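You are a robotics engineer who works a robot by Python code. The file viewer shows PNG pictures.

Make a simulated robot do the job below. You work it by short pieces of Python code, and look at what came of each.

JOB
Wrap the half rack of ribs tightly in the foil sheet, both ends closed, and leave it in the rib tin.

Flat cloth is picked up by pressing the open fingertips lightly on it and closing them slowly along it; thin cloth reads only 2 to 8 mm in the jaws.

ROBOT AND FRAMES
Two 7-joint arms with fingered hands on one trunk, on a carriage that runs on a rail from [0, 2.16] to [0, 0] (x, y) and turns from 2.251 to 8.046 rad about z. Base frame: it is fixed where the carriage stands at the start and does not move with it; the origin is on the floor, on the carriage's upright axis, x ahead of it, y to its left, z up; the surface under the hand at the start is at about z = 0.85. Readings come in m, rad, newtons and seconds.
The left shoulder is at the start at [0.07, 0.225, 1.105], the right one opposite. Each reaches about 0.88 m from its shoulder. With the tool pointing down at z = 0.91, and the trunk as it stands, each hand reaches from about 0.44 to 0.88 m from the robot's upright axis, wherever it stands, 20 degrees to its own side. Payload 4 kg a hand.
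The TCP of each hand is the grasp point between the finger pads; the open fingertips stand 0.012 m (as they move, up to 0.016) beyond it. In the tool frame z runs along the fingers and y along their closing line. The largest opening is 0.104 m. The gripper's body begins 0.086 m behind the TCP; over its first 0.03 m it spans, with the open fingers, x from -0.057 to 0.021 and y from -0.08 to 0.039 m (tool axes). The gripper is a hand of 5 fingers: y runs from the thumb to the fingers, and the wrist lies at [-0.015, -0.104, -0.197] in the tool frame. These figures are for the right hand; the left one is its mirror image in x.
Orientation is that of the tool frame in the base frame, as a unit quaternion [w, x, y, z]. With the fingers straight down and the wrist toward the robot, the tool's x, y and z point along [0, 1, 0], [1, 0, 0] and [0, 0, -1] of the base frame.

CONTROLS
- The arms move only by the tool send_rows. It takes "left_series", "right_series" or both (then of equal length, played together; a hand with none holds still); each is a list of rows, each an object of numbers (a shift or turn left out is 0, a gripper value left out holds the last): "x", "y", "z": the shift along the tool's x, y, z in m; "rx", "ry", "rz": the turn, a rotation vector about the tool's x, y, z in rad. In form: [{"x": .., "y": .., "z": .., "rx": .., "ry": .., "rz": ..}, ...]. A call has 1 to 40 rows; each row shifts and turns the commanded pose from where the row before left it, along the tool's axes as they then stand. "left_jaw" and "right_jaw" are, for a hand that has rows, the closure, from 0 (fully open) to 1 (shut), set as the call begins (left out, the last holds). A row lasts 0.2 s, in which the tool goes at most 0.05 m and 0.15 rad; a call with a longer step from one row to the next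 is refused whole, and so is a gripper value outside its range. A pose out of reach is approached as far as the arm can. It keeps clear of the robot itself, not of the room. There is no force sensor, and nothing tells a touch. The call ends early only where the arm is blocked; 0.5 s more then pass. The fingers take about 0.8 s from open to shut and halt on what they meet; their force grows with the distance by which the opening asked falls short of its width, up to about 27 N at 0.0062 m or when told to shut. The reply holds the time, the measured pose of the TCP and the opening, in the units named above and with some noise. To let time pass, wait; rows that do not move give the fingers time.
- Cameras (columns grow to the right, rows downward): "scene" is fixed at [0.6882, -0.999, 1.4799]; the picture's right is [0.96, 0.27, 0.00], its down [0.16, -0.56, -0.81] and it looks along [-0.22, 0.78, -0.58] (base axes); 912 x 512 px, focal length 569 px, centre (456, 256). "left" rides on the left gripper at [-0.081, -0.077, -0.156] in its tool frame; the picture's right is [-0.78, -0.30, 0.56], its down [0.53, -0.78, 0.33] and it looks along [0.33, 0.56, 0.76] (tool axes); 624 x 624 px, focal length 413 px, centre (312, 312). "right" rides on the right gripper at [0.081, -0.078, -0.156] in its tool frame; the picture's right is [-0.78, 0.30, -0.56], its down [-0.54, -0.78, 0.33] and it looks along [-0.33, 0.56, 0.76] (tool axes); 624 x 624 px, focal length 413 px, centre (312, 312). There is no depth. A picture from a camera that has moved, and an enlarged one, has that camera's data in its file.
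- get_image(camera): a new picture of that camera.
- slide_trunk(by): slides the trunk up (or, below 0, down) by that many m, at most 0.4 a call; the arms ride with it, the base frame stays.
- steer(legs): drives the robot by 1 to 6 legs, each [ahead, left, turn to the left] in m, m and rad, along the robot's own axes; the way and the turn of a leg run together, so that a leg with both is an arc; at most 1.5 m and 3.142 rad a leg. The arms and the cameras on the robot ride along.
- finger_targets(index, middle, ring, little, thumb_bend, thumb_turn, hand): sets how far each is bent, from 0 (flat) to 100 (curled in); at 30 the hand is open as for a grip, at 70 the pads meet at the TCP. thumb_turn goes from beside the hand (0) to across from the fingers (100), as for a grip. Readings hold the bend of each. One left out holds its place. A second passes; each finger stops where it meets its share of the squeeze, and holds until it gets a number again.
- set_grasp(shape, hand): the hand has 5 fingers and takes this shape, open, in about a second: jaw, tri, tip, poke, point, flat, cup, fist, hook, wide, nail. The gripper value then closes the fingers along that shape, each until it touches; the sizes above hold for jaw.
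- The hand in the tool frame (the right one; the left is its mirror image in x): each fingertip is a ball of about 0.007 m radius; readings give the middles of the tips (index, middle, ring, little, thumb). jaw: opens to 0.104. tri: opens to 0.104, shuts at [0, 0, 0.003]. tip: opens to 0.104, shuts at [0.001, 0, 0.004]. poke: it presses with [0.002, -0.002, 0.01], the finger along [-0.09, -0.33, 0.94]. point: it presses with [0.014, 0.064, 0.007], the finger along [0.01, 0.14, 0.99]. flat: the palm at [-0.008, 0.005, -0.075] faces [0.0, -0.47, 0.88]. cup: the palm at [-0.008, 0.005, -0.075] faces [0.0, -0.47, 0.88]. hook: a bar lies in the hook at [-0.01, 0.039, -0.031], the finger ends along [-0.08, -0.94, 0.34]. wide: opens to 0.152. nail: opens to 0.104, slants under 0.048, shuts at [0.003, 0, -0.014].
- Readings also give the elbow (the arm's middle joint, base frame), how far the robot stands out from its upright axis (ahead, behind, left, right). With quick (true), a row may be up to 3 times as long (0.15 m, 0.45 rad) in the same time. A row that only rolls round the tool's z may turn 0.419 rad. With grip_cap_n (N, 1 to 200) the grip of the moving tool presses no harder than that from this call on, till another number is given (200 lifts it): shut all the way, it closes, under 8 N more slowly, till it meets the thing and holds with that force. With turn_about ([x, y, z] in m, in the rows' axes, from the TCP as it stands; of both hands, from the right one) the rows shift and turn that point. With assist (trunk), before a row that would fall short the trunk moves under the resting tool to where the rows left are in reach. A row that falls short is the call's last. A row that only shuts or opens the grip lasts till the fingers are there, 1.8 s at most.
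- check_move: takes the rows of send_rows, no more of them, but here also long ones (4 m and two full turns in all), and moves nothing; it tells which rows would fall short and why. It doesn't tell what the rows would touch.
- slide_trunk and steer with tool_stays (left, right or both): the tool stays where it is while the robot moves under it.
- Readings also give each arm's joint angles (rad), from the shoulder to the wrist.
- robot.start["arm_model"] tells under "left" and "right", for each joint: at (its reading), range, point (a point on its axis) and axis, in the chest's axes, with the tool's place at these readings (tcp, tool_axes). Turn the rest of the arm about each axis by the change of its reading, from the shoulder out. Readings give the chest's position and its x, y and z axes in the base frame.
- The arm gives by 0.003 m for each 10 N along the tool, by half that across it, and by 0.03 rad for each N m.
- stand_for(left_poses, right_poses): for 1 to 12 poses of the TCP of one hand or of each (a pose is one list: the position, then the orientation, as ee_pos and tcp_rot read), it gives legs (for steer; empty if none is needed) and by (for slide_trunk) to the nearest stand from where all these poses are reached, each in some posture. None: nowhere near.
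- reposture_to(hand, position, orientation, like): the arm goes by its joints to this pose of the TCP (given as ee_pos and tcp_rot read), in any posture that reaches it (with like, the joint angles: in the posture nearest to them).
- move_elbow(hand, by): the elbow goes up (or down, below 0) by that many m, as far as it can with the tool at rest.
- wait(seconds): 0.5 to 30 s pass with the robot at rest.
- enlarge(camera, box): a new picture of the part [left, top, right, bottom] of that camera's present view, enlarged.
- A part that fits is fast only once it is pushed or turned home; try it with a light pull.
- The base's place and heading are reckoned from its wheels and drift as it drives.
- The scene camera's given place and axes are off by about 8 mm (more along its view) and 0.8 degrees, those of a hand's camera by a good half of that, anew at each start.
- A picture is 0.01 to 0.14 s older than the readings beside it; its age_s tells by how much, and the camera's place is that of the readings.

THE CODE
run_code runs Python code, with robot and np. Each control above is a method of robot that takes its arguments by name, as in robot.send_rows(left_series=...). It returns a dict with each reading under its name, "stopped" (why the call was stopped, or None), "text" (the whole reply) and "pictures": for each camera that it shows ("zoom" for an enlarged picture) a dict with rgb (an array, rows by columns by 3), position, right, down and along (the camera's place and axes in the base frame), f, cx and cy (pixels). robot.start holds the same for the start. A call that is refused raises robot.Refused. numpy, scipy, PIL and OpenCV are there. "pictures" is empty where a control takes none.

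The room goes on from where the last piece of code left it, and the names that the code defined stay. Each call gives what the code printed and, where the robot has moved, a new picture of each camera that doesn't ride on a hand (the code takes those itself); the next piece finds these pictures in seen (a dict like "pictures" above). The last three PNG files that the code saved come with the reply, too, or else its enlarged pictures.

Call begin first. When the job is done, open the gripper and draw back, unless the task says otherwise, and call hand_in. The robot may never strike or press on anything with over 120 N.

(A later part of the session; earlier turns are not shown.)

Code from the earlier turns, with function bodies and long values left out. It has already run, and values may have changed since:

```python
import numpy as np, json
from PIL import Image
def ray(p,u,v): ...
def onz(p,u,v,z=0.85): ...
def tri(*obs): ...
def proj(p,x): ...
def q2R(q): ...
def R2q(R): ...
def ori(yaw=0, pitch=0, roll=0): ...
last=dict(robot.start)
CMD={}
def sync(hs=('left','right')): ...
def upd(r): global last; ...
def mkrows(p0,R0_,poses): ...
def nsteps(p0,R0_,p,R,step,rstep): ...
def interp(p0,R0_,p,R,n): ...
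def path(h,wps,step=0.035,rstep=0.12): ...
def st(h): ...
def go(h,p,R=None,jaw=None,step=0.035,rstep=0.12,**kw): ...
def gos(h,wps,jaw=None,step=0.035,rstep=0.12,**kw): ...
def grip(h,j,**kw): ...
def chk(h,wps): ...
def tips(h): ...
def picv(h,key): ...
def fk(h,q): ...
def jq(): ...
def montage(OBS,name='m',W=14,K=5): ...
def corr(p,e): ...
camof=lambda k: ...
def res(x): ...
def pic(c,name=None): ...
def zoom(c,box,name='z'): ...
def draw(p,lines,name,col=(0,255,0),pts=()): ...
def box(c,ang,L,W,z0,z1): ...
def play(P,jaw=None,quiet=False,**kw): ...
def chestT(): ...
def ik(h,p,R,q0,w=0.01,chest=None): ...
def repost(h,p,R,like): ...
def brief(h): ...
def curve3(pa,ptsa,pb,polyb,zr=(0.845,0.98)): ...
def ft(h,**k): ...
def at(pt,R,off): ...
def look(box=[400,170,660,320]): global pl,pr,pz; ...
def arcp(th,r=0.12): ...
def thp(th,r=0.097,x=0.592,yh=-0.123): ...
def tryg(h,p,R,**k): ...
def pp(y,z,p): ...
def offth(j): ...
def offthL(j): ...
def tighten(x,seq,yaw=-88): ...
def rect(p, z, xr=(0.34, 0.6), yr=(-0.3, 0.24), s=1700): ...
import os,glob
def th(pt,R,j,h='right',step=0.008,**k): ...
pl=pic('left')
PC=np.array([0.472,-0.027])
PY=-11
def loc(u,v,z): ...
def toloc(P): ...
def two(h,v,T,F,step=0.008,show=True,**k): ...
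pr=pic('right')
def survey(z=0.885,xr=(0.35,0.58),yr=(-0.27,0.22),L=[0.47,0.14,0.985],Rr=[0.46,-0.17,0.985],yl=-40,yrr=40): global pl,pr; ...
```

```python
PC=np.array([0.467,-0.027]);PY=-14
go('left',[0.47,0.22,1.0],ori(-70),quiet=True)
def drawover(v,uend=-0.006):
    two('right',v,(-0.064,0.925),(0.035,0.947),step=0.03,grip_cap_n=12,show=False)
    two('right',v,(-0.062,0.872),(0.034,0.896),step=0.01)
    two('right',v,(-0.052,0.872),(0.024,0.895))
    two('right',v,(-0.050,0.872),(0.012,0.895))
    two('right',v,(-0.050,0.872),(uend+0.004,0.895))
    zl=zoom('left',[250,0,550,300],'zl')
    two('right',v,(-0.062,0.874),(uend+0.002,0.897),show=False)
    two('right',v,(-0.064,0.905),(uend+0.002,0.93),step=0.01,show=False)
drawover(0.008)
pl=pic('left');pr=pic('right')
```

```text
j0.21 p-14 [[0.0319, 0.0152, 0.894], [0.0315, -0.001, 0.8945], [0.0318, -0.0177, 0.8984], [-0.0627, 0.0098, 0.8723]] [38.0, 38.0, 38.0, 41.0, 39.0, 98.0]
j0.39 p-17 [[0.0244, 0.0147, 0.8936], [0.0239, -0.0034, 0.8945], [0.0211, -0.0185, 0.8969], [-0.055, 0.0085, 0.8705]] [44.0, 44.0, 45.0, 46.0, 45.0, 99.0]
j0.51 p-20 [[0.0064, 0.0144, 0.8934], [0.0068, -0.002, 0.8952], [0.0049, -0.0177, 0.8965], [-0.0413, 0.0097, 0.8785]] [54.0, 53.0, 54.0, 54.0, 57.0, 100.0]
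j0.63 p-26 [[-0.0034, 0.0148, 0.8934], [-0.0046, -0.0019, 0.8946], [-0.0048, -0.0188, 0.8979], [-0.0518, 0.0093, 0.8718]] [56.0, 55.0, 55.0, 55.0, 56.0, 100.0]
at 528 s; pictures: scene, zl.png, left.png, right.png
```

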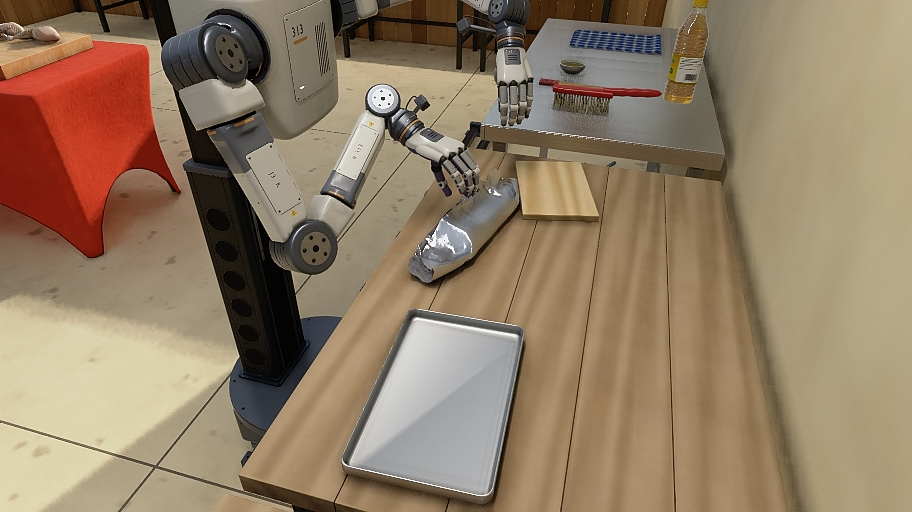

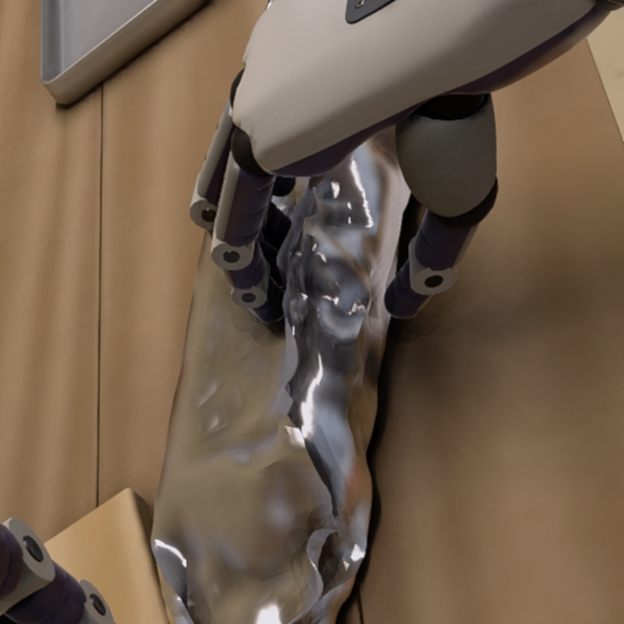

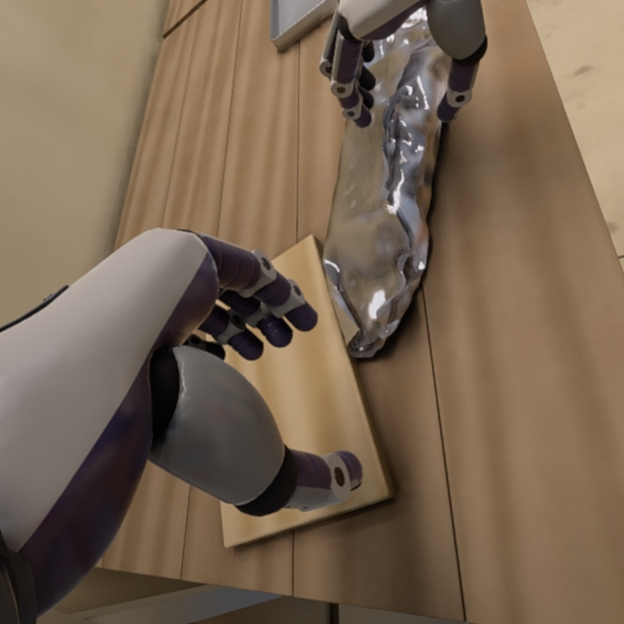

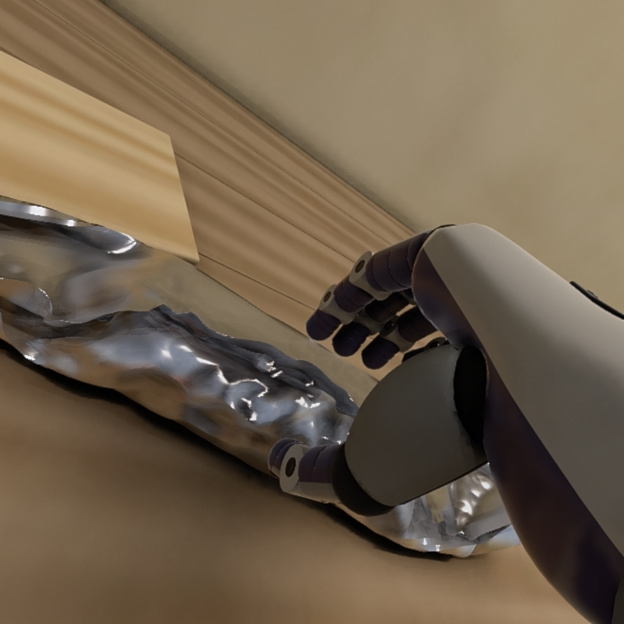

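```python
go('right',loc(0,0.006,0.97)+[0,0.004,0],ori(PY,0),quiet=True)
upd(robot.set_grasp(shape='wide',hand='right'))
grip('right',0.2,quiet=True);print(toloc(tips('right')))
go('right',loc(0,0.006,0.90)+[0,0.004,0],ori(PY,0),step=0.015,quiet=True);print(toloc(tips('right')))
pl=pic('left');pr=pic('right')
```

```text
NOTE ["right hand out of reach, approached as far as the arm can: row 3 (row 3: the arm would meet the robot's body; short by 0.004 m and 0.017 rad)"]
STOPPED None
right t 528.6 pos [ 0.4553 -0.0194  0.9543] err [-0.0132 -0.0022 -0.0157] roterr [-6.9 -0.1  0.1] w 0.0477 bend [51.0, 51.0, 51.0, 51.0, 52.0, 100.0] stop None
Traceback (most recent call last):
  File "code126", line 1, in <module>
    go('right',loc(0,0.006,0.97)+[0,0.004,0],ori(PY,0),quiet=True)
    ~~^^^^^^^^^^^^^^^^^^^^^^^^^^^^^^^^^^^^^^^^^^^^^^^^^^^^^^^^^^^^
  File "code3", line 67, in go
    return play({h:path(h,[(p,R)],step,rstep)},None if jaw is None else {h:jaw},**kw)
  File "code12", line 17, in play
    sync(list(P)); raise RuntimeError('stopped')
                   ^^^^^^^^^^^^^^^^^^^^^^^^^^^^^
RuntimeError: stopped
at 529 s; pictures: scene
```

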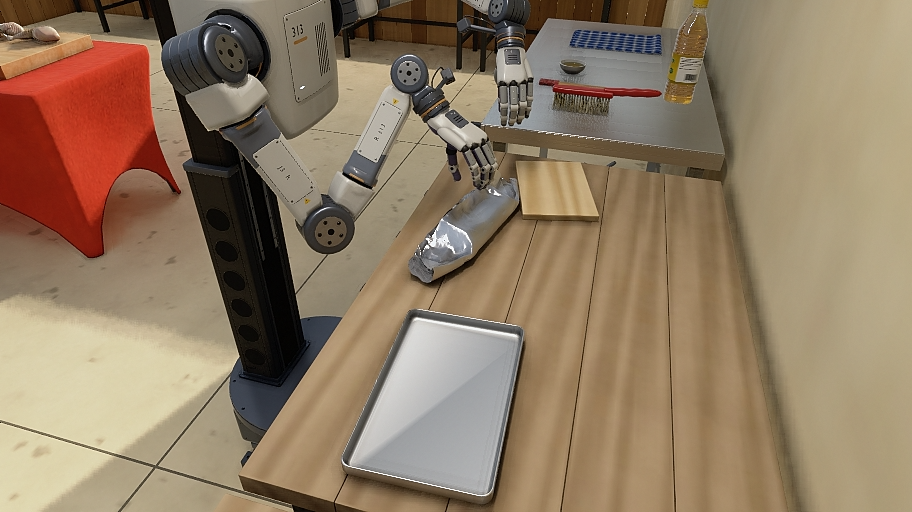

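```python
go('right',[0.47,-0.10,0.975],ori(10,-8),quiet=True)
go('right',[0.46,-0.26,0.99],ori(60,0),quiet=True)
go('left',[0.47,0.10,0.99],ori(-30,0),quiet=True)
upd(robot.set_grasp(shape='wide',hand='left'))
go('left',loc(0,-0.008,0.95),ori(PY,0),jaw=0.2,quiet=True);print(toloc(tips('left')))
go('left',loc(0,-0.008,0.905),ori(PY,0),step=0.015,quiet=True);print(toloc(tips('left')))
pl=pic('left');pr=pic('right')
```

```text
[[ 0.0661 -0.0129  0.9489]
 [ 0.0676  0.0039  0.948 ]
 [ 0.0683  0.0206  0.9518]
 [ 0.0647  0.0362  0.9723]
 [-0.067  -0.0072  0.9485]]
[[ 0.067  -0.0133  0.9038]
 [ 0.0686  0.0035  0.903 ]
 [ 0.0692  0.0202  0.9069]
 [ 0.0657  0.0358  0.9274]
 [-0.0669 -0.0079  0.9031]]
at 537 s; pictures: scene, left.png, right.png
```

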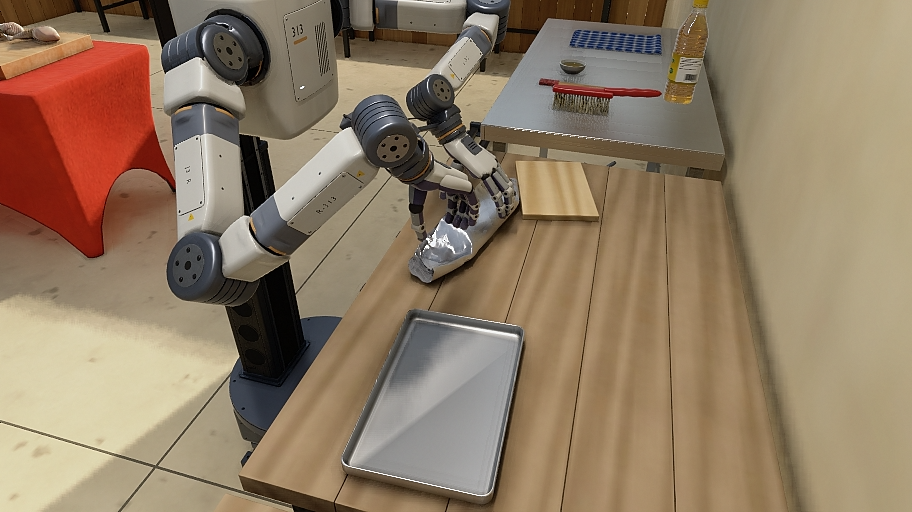

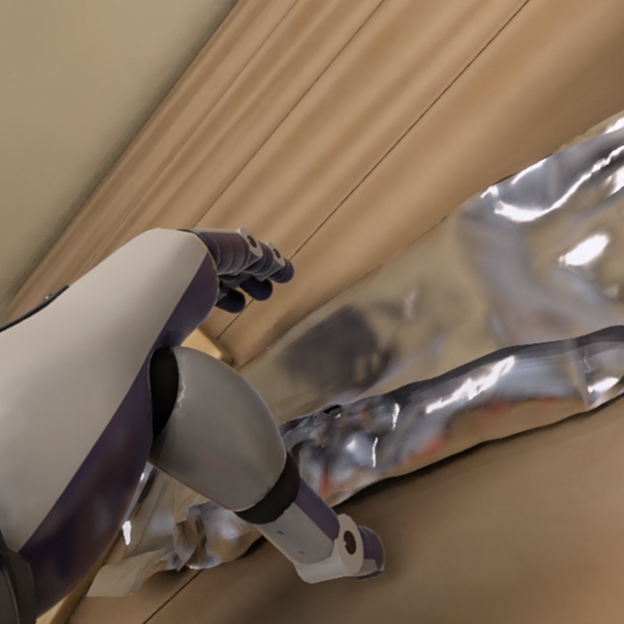

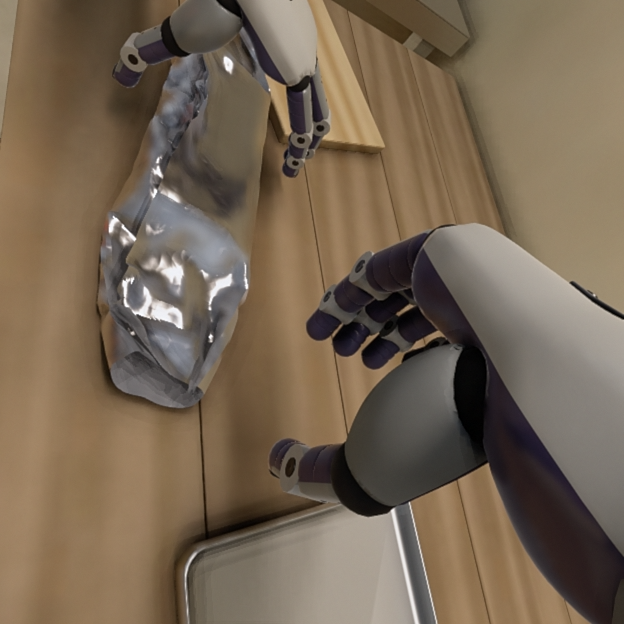

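```python
go('left',loc(0.003,-0.008,0.871),ori(PY,0),jaw=0.25,step=0.012,quiet=True);print(toloc(tips('left')))
grip('left',1.0,grip_cap_n=14,quiet=True);brief('left');print(toloc(tips('left')))
go('left',loc(0.0,-0.008,0.879),ori(PY,0),step=0.005,quiet=True);brief('left')
go('left',[0.448,-0.033,0.879],ori(0,0),step=0.008,rstep=0.06,quiet=True);brief('left')
pl=pic('left');pr=pic('right');pz=zoom('scene',[380,140,620,300])
```

```text
[[ 0.0664 -0.0118  0.8665]
 [ 0.0668  0.0057  0.8659]
 [ 0.0669  0.0215  0.8695]
 [ 0.0657  0.0371  0.8892]
 [-0.0615 -0.0061  0.8671]]
cmd [ 0.468  -0.0355  0.871 ] err [ 0.0012  0.0018 -0.0042] rot [-0.5  0.2 -0.2] w 0.0852 tipz [0.8635 0.8633 0.8679 0.8832 0.8634] [37.0, 37.0, 38.0, 38.0, 38.0, 98.0]
[[ 0.0539 -0.0117  0.8635]
 [ 0.0541  0.0042  0.8633]
 [ 0.0532  0.0216  0.8679]
 [ 0.0539  0.0377  0.8832]
 [-0.0468 -0.0056  0.8634]]
cmd [ 0.4651 -0.0348  0.879 ] err [ 0.0002 -0.0005 -0.0035] rot [-0.6  0.2 -0.2] w 0.0836 tipz [0.8726 0.8713 0.8757 0.8884 0.8725] [38.0, 40.0, 42.0, 51.0, 37.0, 98.0]
cmd [ 0.448 -0.033  0.879] err [ 0.      0.0009 -0.0031] rot [-0.2 -0.2 -0.2] w 0.0844 tipz [0.8726 0.8719 0.8755 0.8878 0.873 ] [38.0, 39.0, 41.0, 44.0, 37.0, 98.0]
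at 542 s; pictures: scene, left.png, right.png, z.png
```

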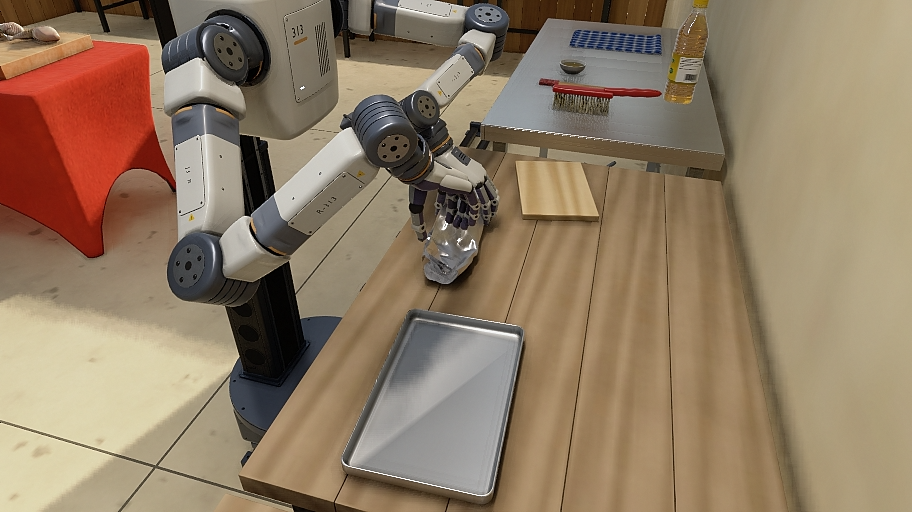

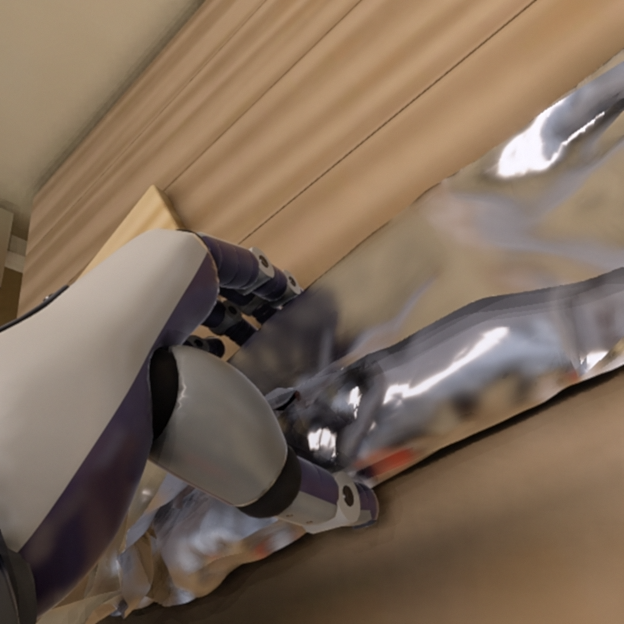

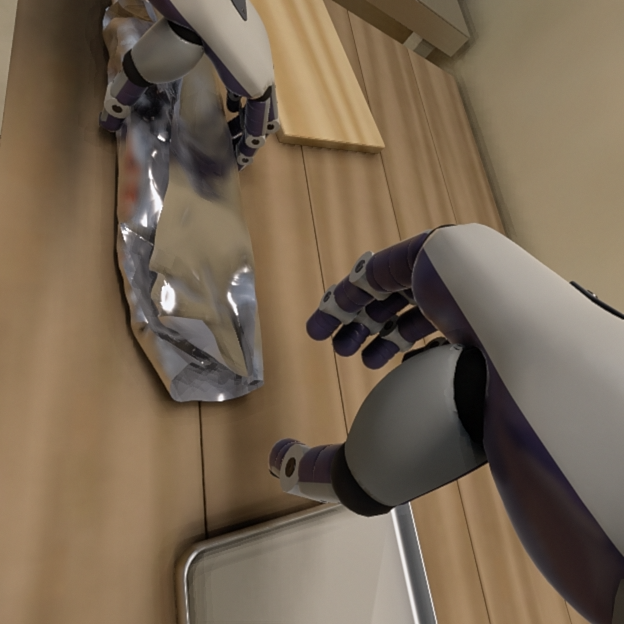

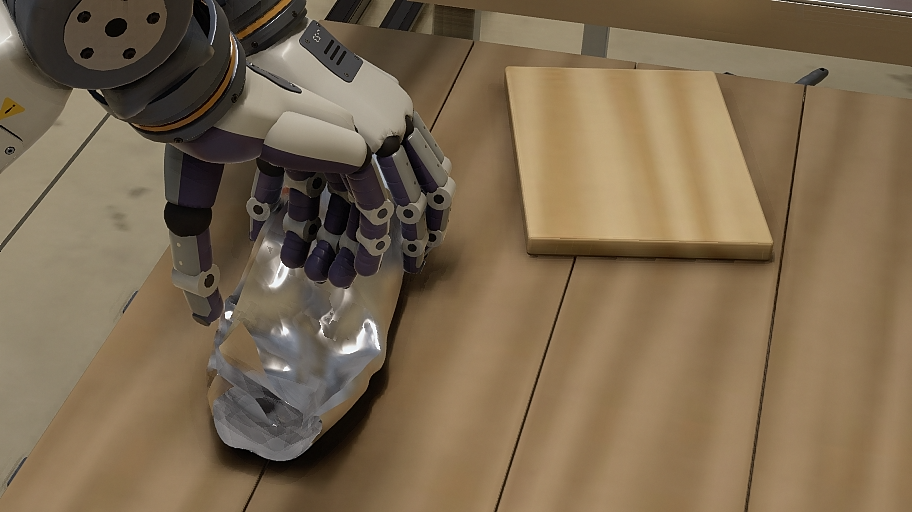

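```python
print(tri((pr,175,400),(pz,222,442)),tri((pr,263,385),(pz,320,420)))
print(curve3(pr,[(200,402),(230,396)],pz,[(222,442),(240,453),(275,461),(300,455),(320,425)]))
go('left',[0.448,-0.033,0.893],ori(0,0),step=0.006,quiet=True);brief('left')
RR=ori(88,-42)
w1=at([0.450,-0.275,0.93],RR,offth(0.2));w2=at([0.450,-0.272,0.868],RR,offth(0.2));w3=at([0.450,-0.205,0.866],RR,offth(0.2))
r=chk('right',[w1,w2,w3])
if 'every row' in r['text']:
    go('right',*w1,jaw=0.2,quiet=True)
    upd(robot.set_grasp(shape='jaw',hand='right'));grip('right',0.2,quiet=True);print(tips('right'),last['right_elbow'])
pr=pic('right');pz=zoom('scene',[330,150,690,352])
```

```text
(array([ 0.4367, -0.2422,  0.8672]), [0.0005, 0.0005]) (array([ 0.4905, -0.2383,  0.8905]), [0.0003, 0.0003])
(200, 402) [ 0.4557 -0.2433  0.862 ] 0.1
(230, 396) [ 0.477  -0.2407  0.8645] 0.2
[array([ 0.4557, -0.2433,  0.862 ]), array([ 0.477 , -0.2407,  0.8645])]
cmd [ 0.448 -0.033  0.893] err [ 0.0005 -0.0007 -0.0024] rot [-0.2 -0.2 -0.2] w 0.0844 tipz [0.8873 0.8866 0.8902 0.9025 0.8877] [38.0, 39.0, 41.0, 44.0, 37.0, 98.0]
every row is in reach
right fingertips at the last pose, as now bent (base frame): [[0.448, -0.143, 0.919], [0.465, -0.143, 0.92], [0.48, -0.145, 0.923], [0.496, -0.153, 0.933], [0.452, -0.19, 0.877]]
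[[ 0.4478 -0.1994  0.9954]
 [ 0.4639 -0.2007  0.9948]
 [ 0.4794 -0.2041  0.9976]
 [ 0.4938 -0.2149  1.0069]
 [ 0.4504 -0.2716  0.9302]] [0.1643, -0.4034, 0.9275]
at 548 s; pictures: scene, right.png, z.png
```

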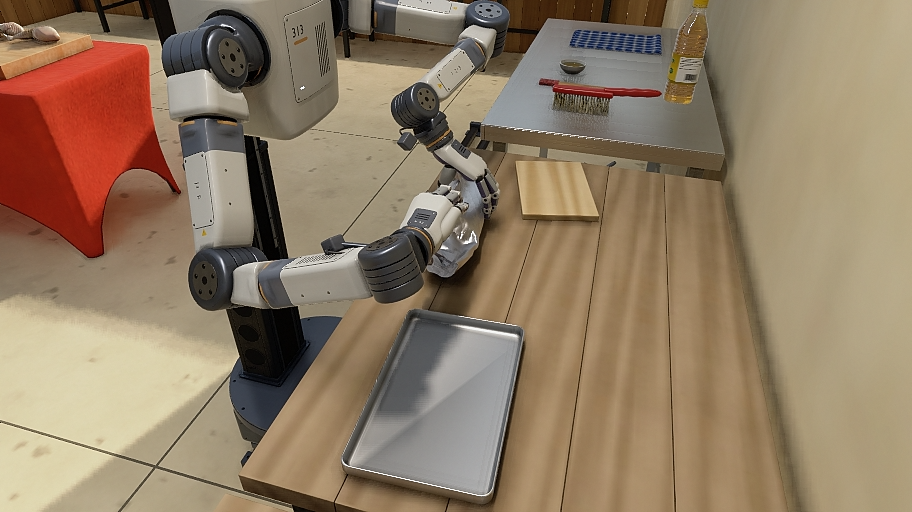

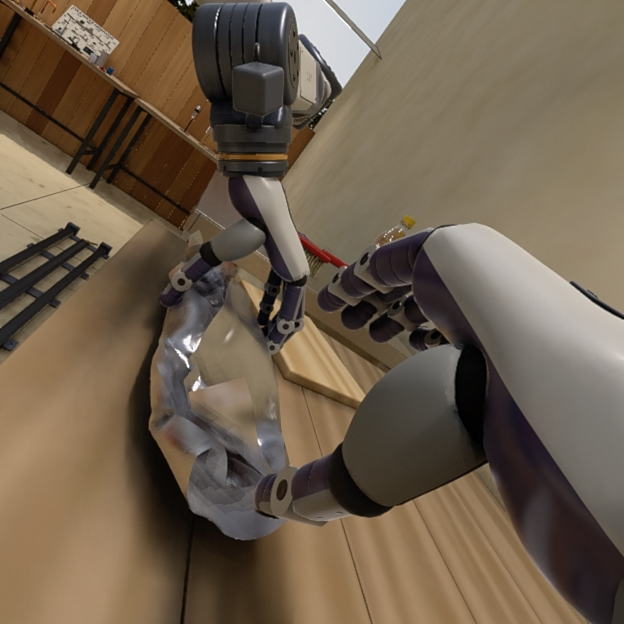

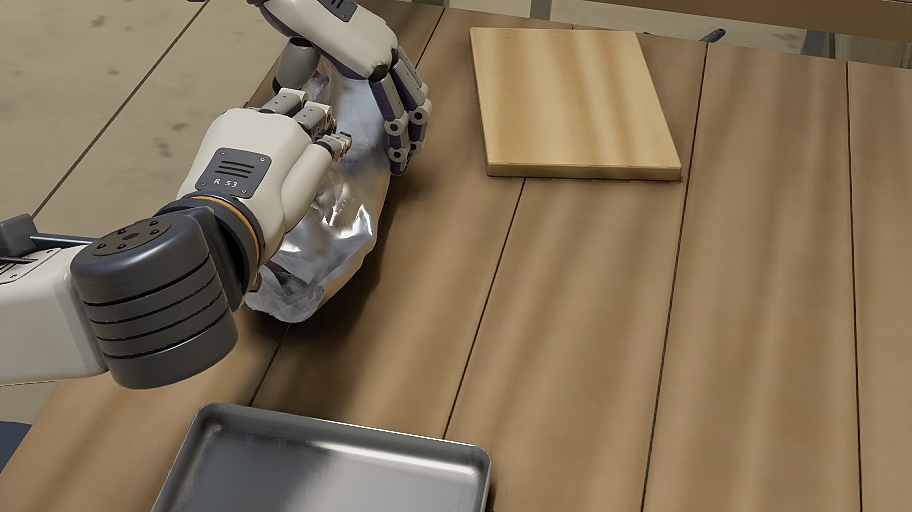

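```python
upd(robot.move_elbow(hand='right',by=0.06));print(last['right_elbow'])
go('left',[0.448,-0.033,0.905],ori(0,0),step=0.006,quiet=True);brief('left')
th([0.457,-0.272,0.866],RR,0.2,step=0.015);print(last['right_elbow'])
pr=pic('right');pl=pic('left');pz=zoom('scene',[330,150,690,352])
```

```text
[0.1465, -0.4781, 0.9856]
cmd [ 0.448 -0.033  0.905] err [ 0.0006  0.0004 -0.0042] rot [-0.2 -0.1 -0.1] w 0.0844 tipz [0.8975 0.8969 0.9006 0.9128 0.8978] [38.0, 39.0, 41.0, 44.0, 37.0, 98.0]
[ 0.457 -0.27   0.867] [38.0, 98.0] [0.0002 0.0016 0.0007]
[0.1495, -0.4564, 0.9647]
at 552 s; pictures: scene, right.png, left.png, z.png
```

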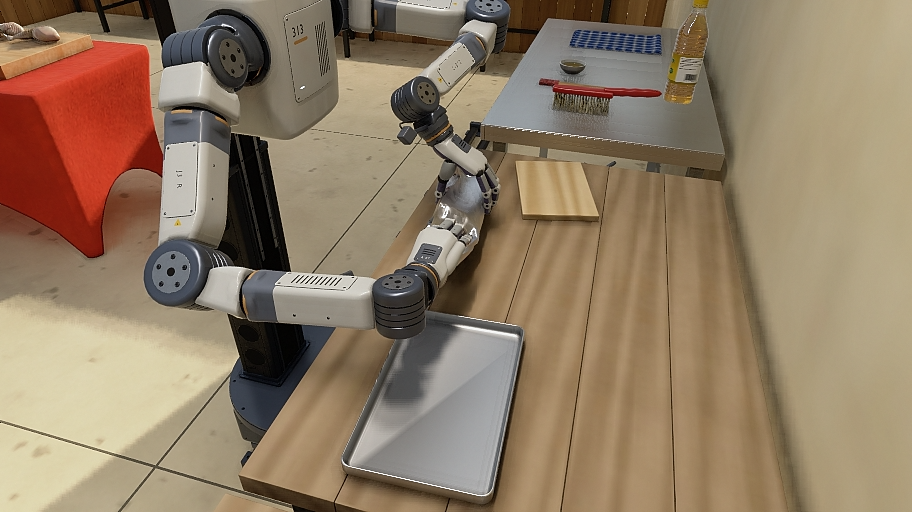

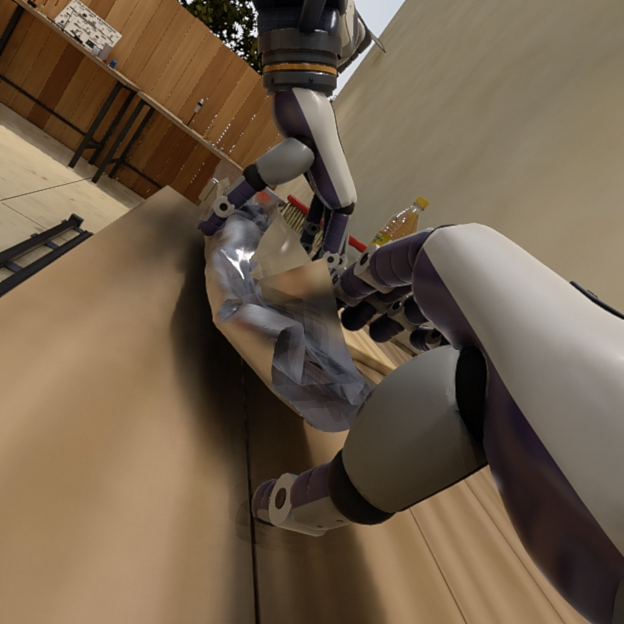

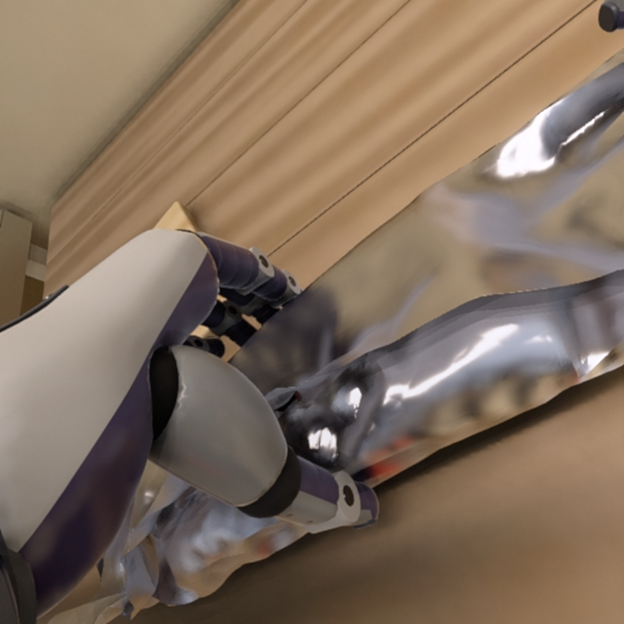

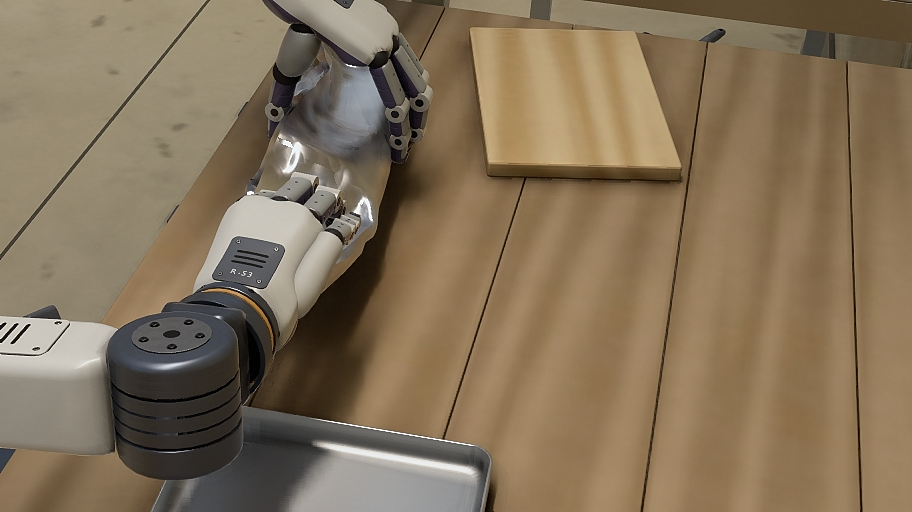

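```python
th([0.455,-0.232,0.866],RR,0.2,step=0.008)
pr=pic('right','r0')
play({'left':path('left',[([0.448,-0.033,0.890],ori(0,0))],0.005),'right':[CMD['right']]},{'right':0.45},quiet=True)
play({'left':path('left',[([0.448,-0.033,0.878],ori(0,0))],0.005),'right':[CMD['right']]},{'right':0.7},quiet=True)
brief('right');brief('left')
pr=pic('right');pl=pic('left')
```

```text
[ 0.4546 -0.2308  0.8646] [38.0, 98.0] [-0.0002  0.0008 -0.0017]
cmd [ 0.4562 -0.197   0.9016] err [-0.0001  0.0009 -0.0015] rot [-0.1 -0.1 -0.1] w 0.0286 tipz [0.9104 0.9122 0.9114 0.9226 0.887 ] [61.0, 59.0, 62.0, 62.0, 60.0, 100.0]
cmd [ 0.448 -0.033  0.878] err [-0.0009  0.0007 -0.0025] rot [-0.2 -0.1 -0.2] w 0.0844 tipz [0.8722 0.8716 0.8753 0.8875 0.8725] [38.0, 39.0, 41.0, 44.0, 37.0, 98.0]
at 556 s; pictures: scene, r0.png, right.png, left.png
```

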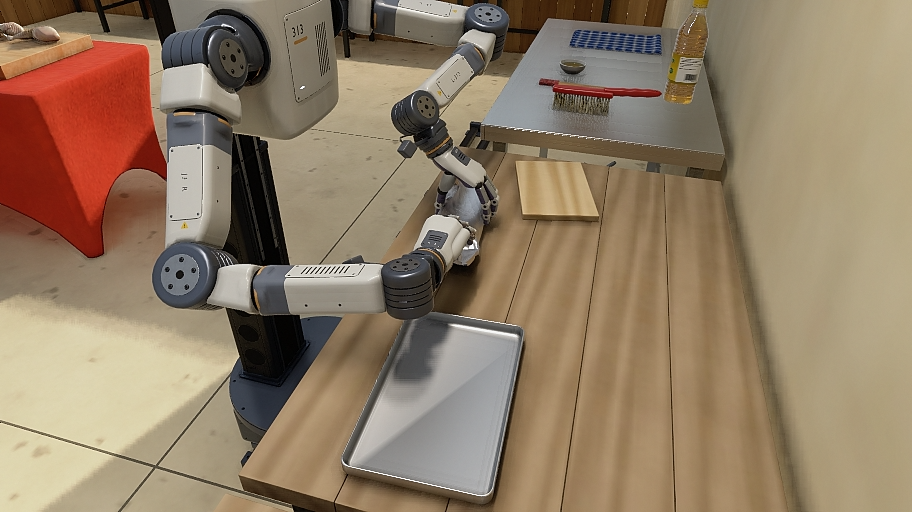

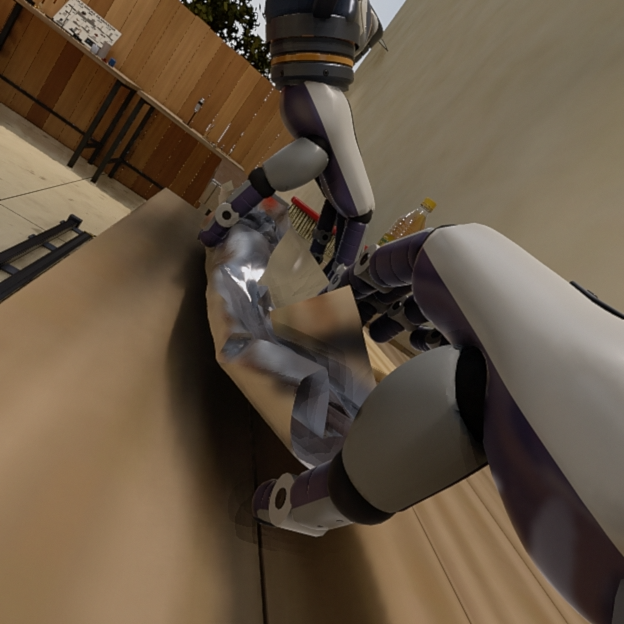

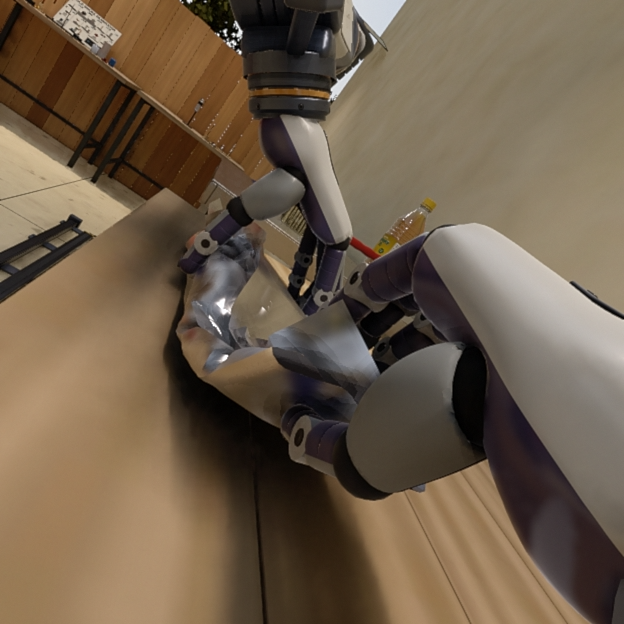

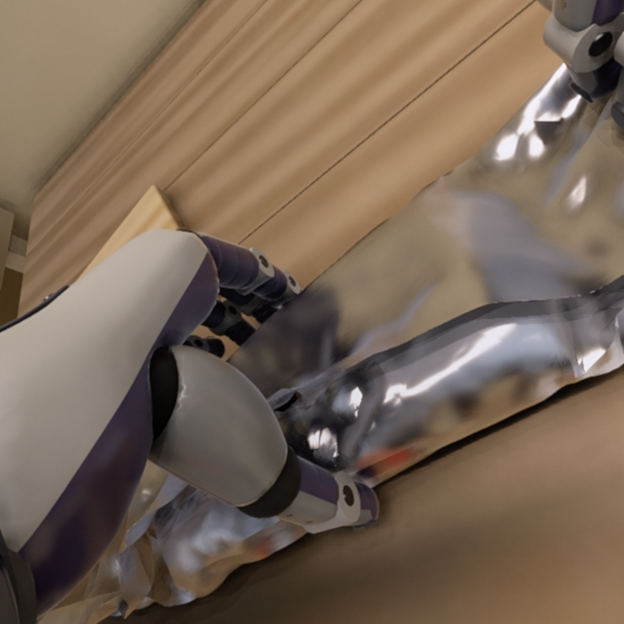

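```python
go('left',[0.448,-0.033,0.871],ori(0,0),step=0.005,quiet=True)
grip('right',1.0,grip_cap_n=10,quiet=True);brief('right');print(tips('right'))
pr=pic('right');pl=pic('left');pz=zoom('scene',[380,140,620,300])
```

```text
cmd [ 0.4562 -0.197   0.9016] err [ 0.0003  0.0018 -0.0002] rot [-0.1 -0.2  0. ] w 0.0139 tipz [0.9064 0.908  0.9086 0.9186 0.8986] [70.0, 67.0, 67.0, 68.0, 65.0, 100.0]
[[ 0.4516 -0.1868  0.9064]
 [ 0.4676 -0.1844  0.908 ]
 [ 0.4834 -0.1882  0.9086]
 [ 0.4991 -0.1947  0.9186]
 [ 0.455  -0.198   0.8986]]
at 559 s; pictures: scene, right.png, left.png, z.png
```

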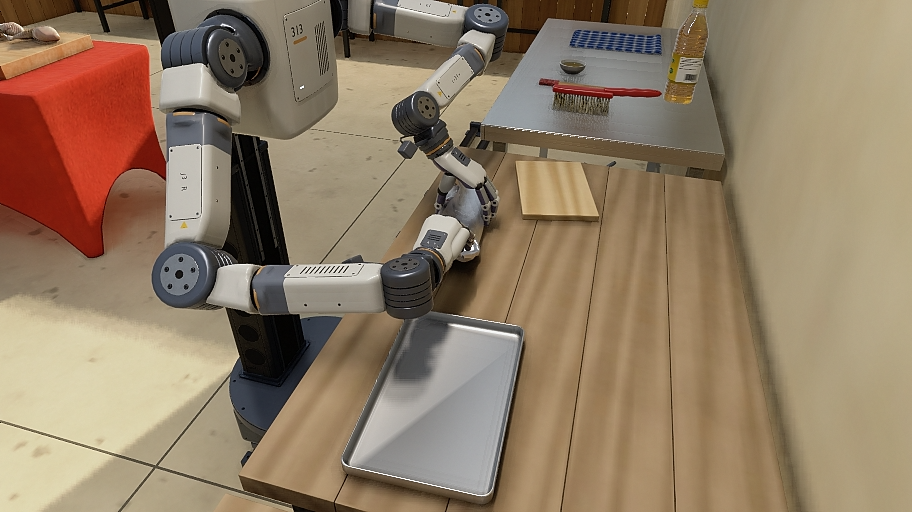

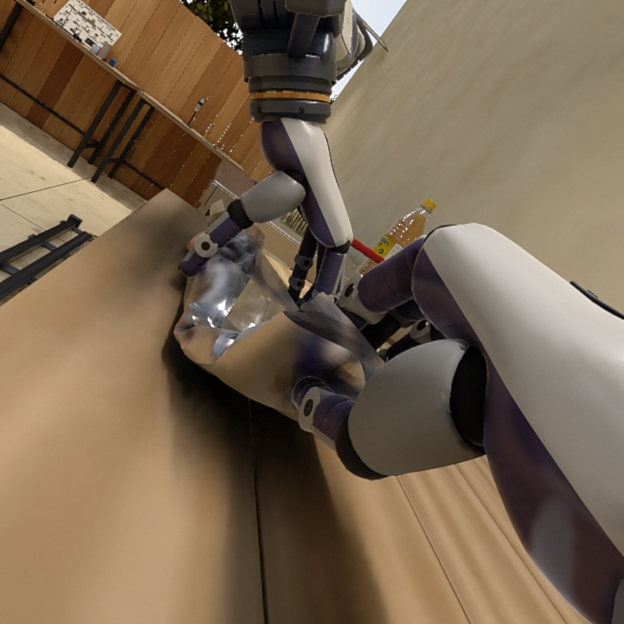

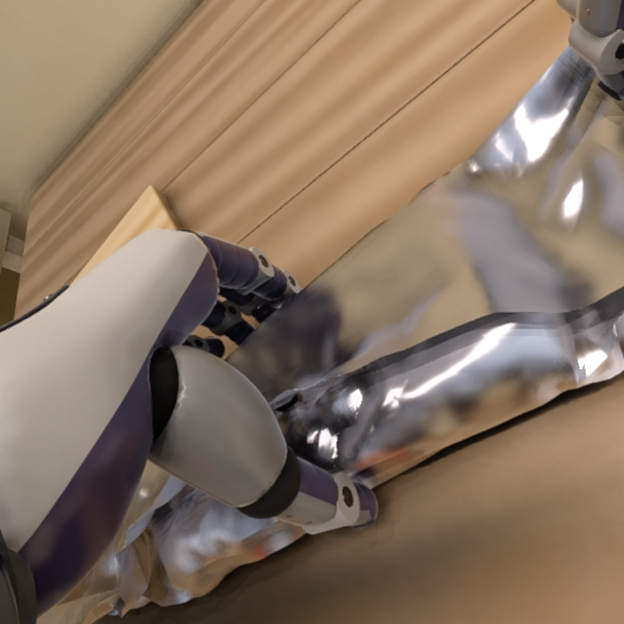

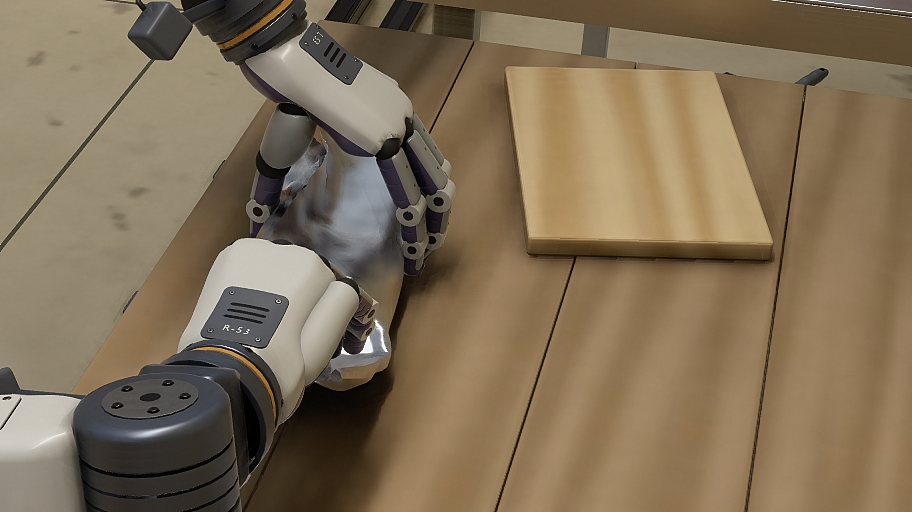

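```python
offP=np.array([0,0,0.004])
def arcw(H,r,angs,pitches,x,yaw,sg):
    # sg=+1: right end (folds toward +y)
    return [at([x,H[0]-sg*r*np.cos(np.radians(a)),H[1]+r*np.sin(np.radians(a))],ori(yaw,p),offP) for a,p in zip(angs,pitches)]
print(CMD['right'][0]+CMD['right'][1].apply(offP))
W=arcw((-0.124,0.852),0.085,[45,57,69],[-38,-31,-24],0.455,88,1)
r=chk('right',W+arcw((-0.124,0.852),0.085,[80,90],[-17,-10],0.453,88,1))
gos('right',W,step=0.008,rstep=0.06,quiet=True);brief('right');brief('left')
pr=pic('right');pl=pic('left');pz=zoom('scene',[380,140,620,300])
```

```text
[ 0.4563 -0.1943  0.8986]
every row is in reach
right fingertips at the last pose, as now bent (base frame): [[0.448, -0.115, 0.938], [0.465, -0.118, 0.938], [0.481, -0.122, 0.941], [0.497, -0.122, 0.953], [0.454, -0.127, 0.939]]
cmd [ 0.4549 -0.1561  0.935 ] err [0.0005 0.0002 0.0003] rot [-0.4 -0.5  0. ] w 0.0023 tipz [0.9349 0.9355 0.9369 0.9483 0.9325] [68.0, 71.0, 71.0, 71.0, 71.0, 100.0]
cmd [ 0.448 -0.033  0.871] err [0.0003 0.0003 0.0034] rot [ 0.  -0.3 -0.1] w 0.0842 tipz [0.8709 0.8702 0.8743 0.8861 0.8714] [38.0, 39.0, 41.0, 44.0, 37.0, 98.0]
at 567 s; pictures: scene, right.png, left.png, z.png
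```

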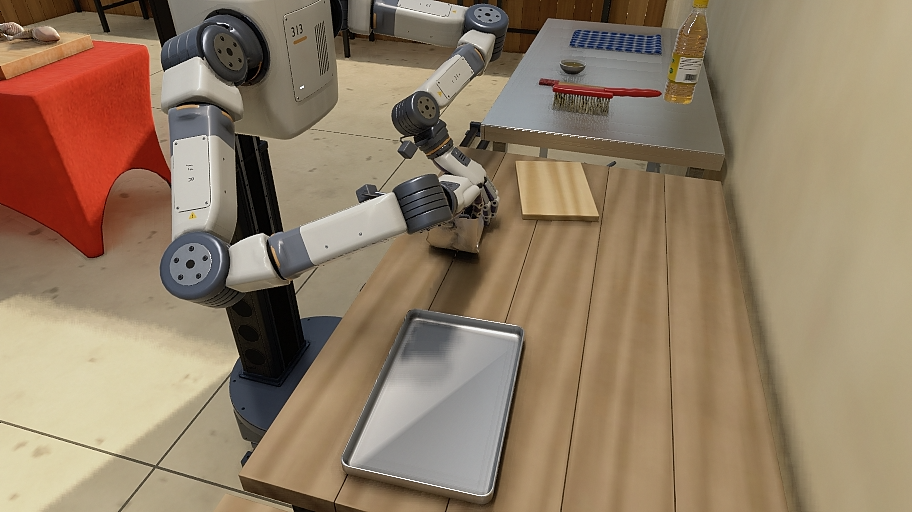

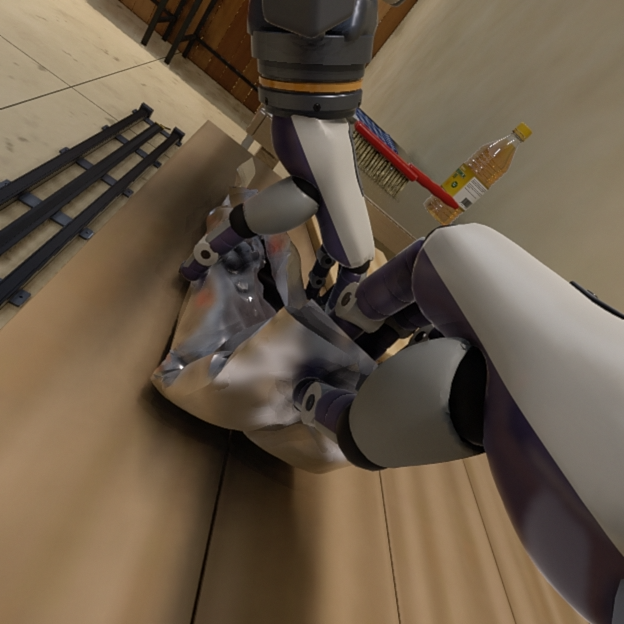

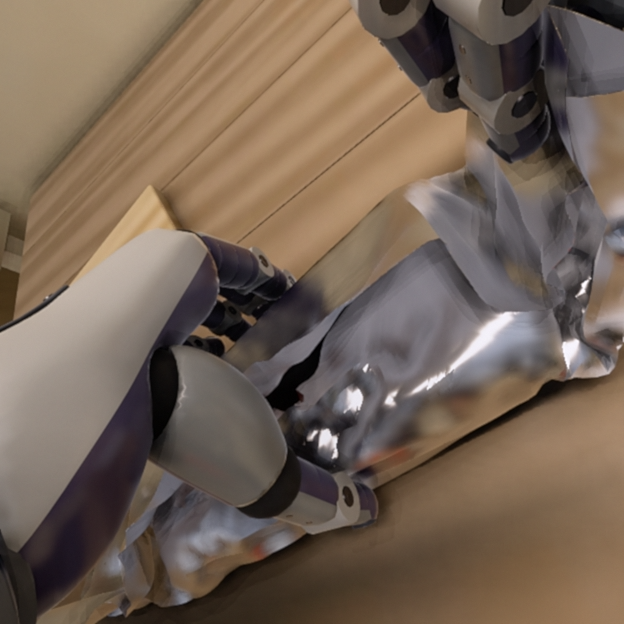

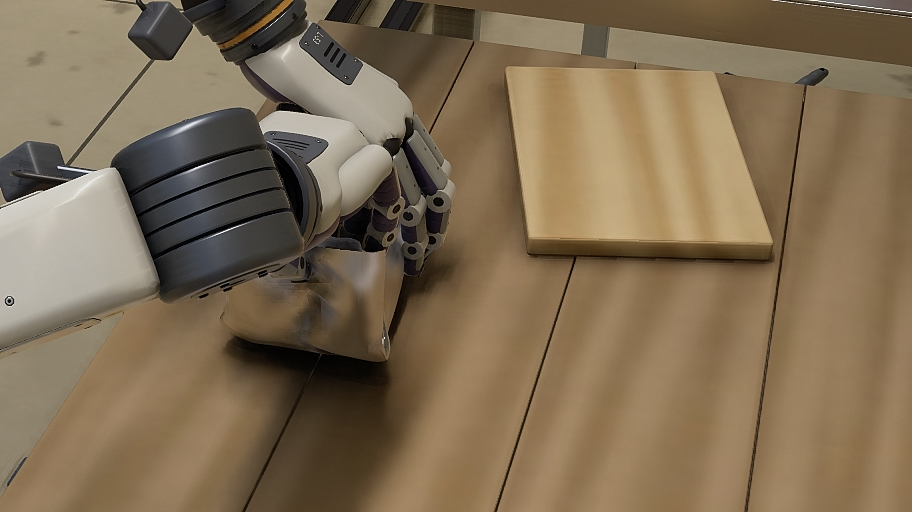

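```python
grip('left',0.2,quiet=True)
go('left',[0.448,-0.025,0.93],ori(0,0),step=0.012,quiet=True)
pr=pic('right','r0')
go('left',[0.455,0.06,0.97],ori(-30,0),quiet=True)
upd(robot.set_grasp(shape='jaw',hand='left'))
go('left',[0.468,0.06,0.965],ori(-88,-15),jaw=0.92,quiet=True);brief('left');brief('right')
pl=pic('left');pr=pic('right')
```

```text
cmd [0.468 0.06  0.965] err [-0.0011  0.0009 -0.0039] rot [0.  0.2 0.2] w 0.0069 tipz [0.9608 0.9597 0.9644 0.9762 0.9558] [66.0, 67.0, 67.0, 67.0, 68.0, 100.0]
cmd [ 0.4549 -0.1561  0.935 ] err [ 0.0013 -0.0004 -0.0004] rot [ 0.1 -0.1  0.1] w 0.0024 tipz [0.9341 0.9346 0.936  0.9473 0.9319] [68.0, 71.0, 71.0, 71.0, 71.0, 100.0]
at 579 s; pictures: scene, r0.png, left.png, right.png
```

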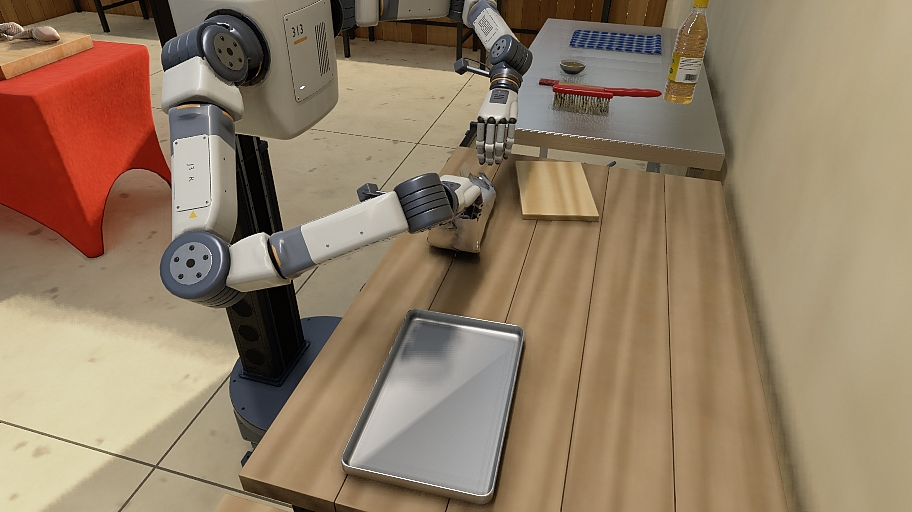

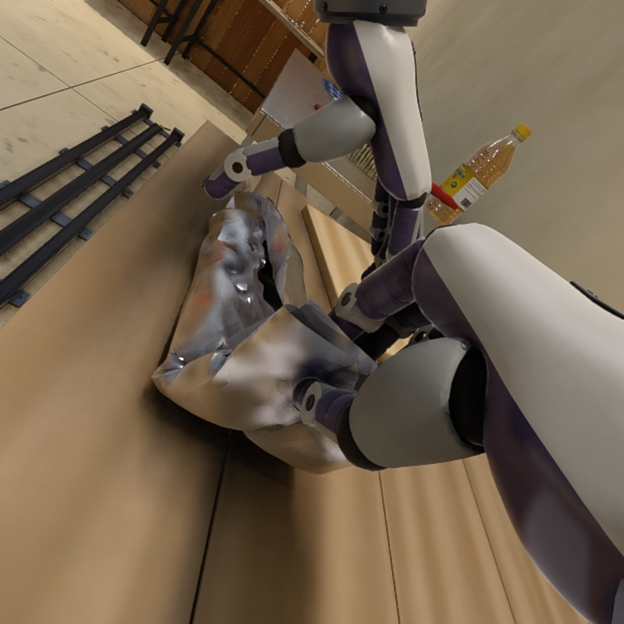

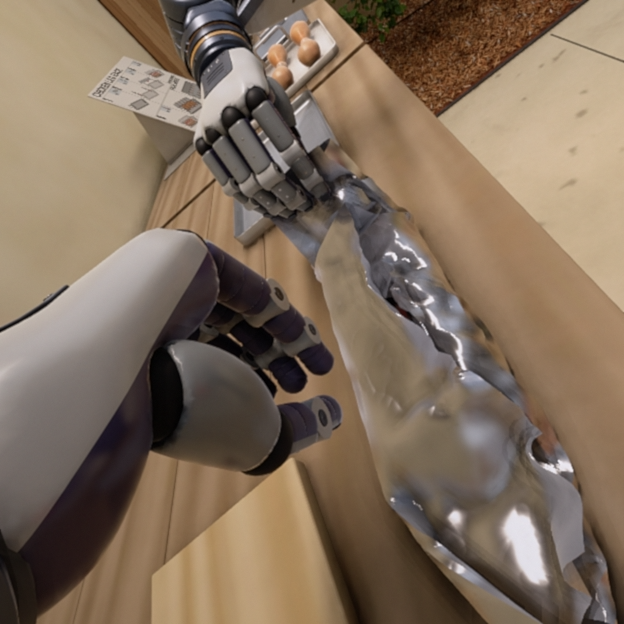

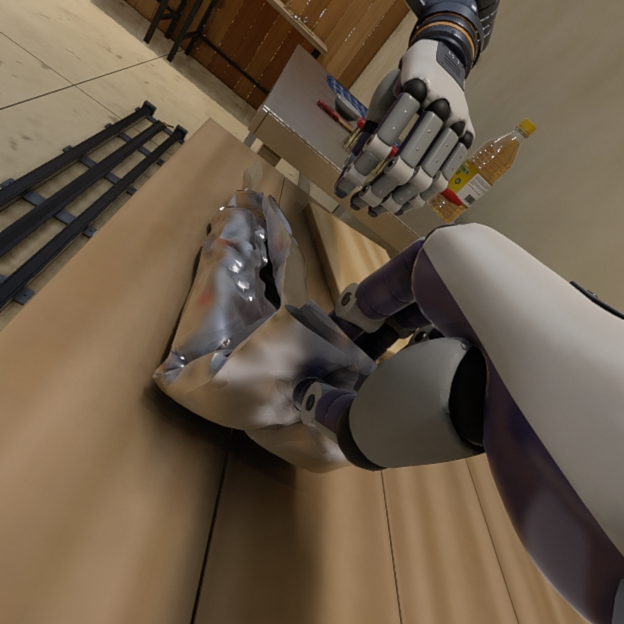

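View card.png

```text
The path card.png is not an absolute path, it should start with `/`. Maybe you meant /card.png?
```

```python
zc=zoom('left',[85,35,215,165],'card2');print(os.getcwd())
```

```text
/workdir/runs/start0
at 579 s; pictures: card2.png
```

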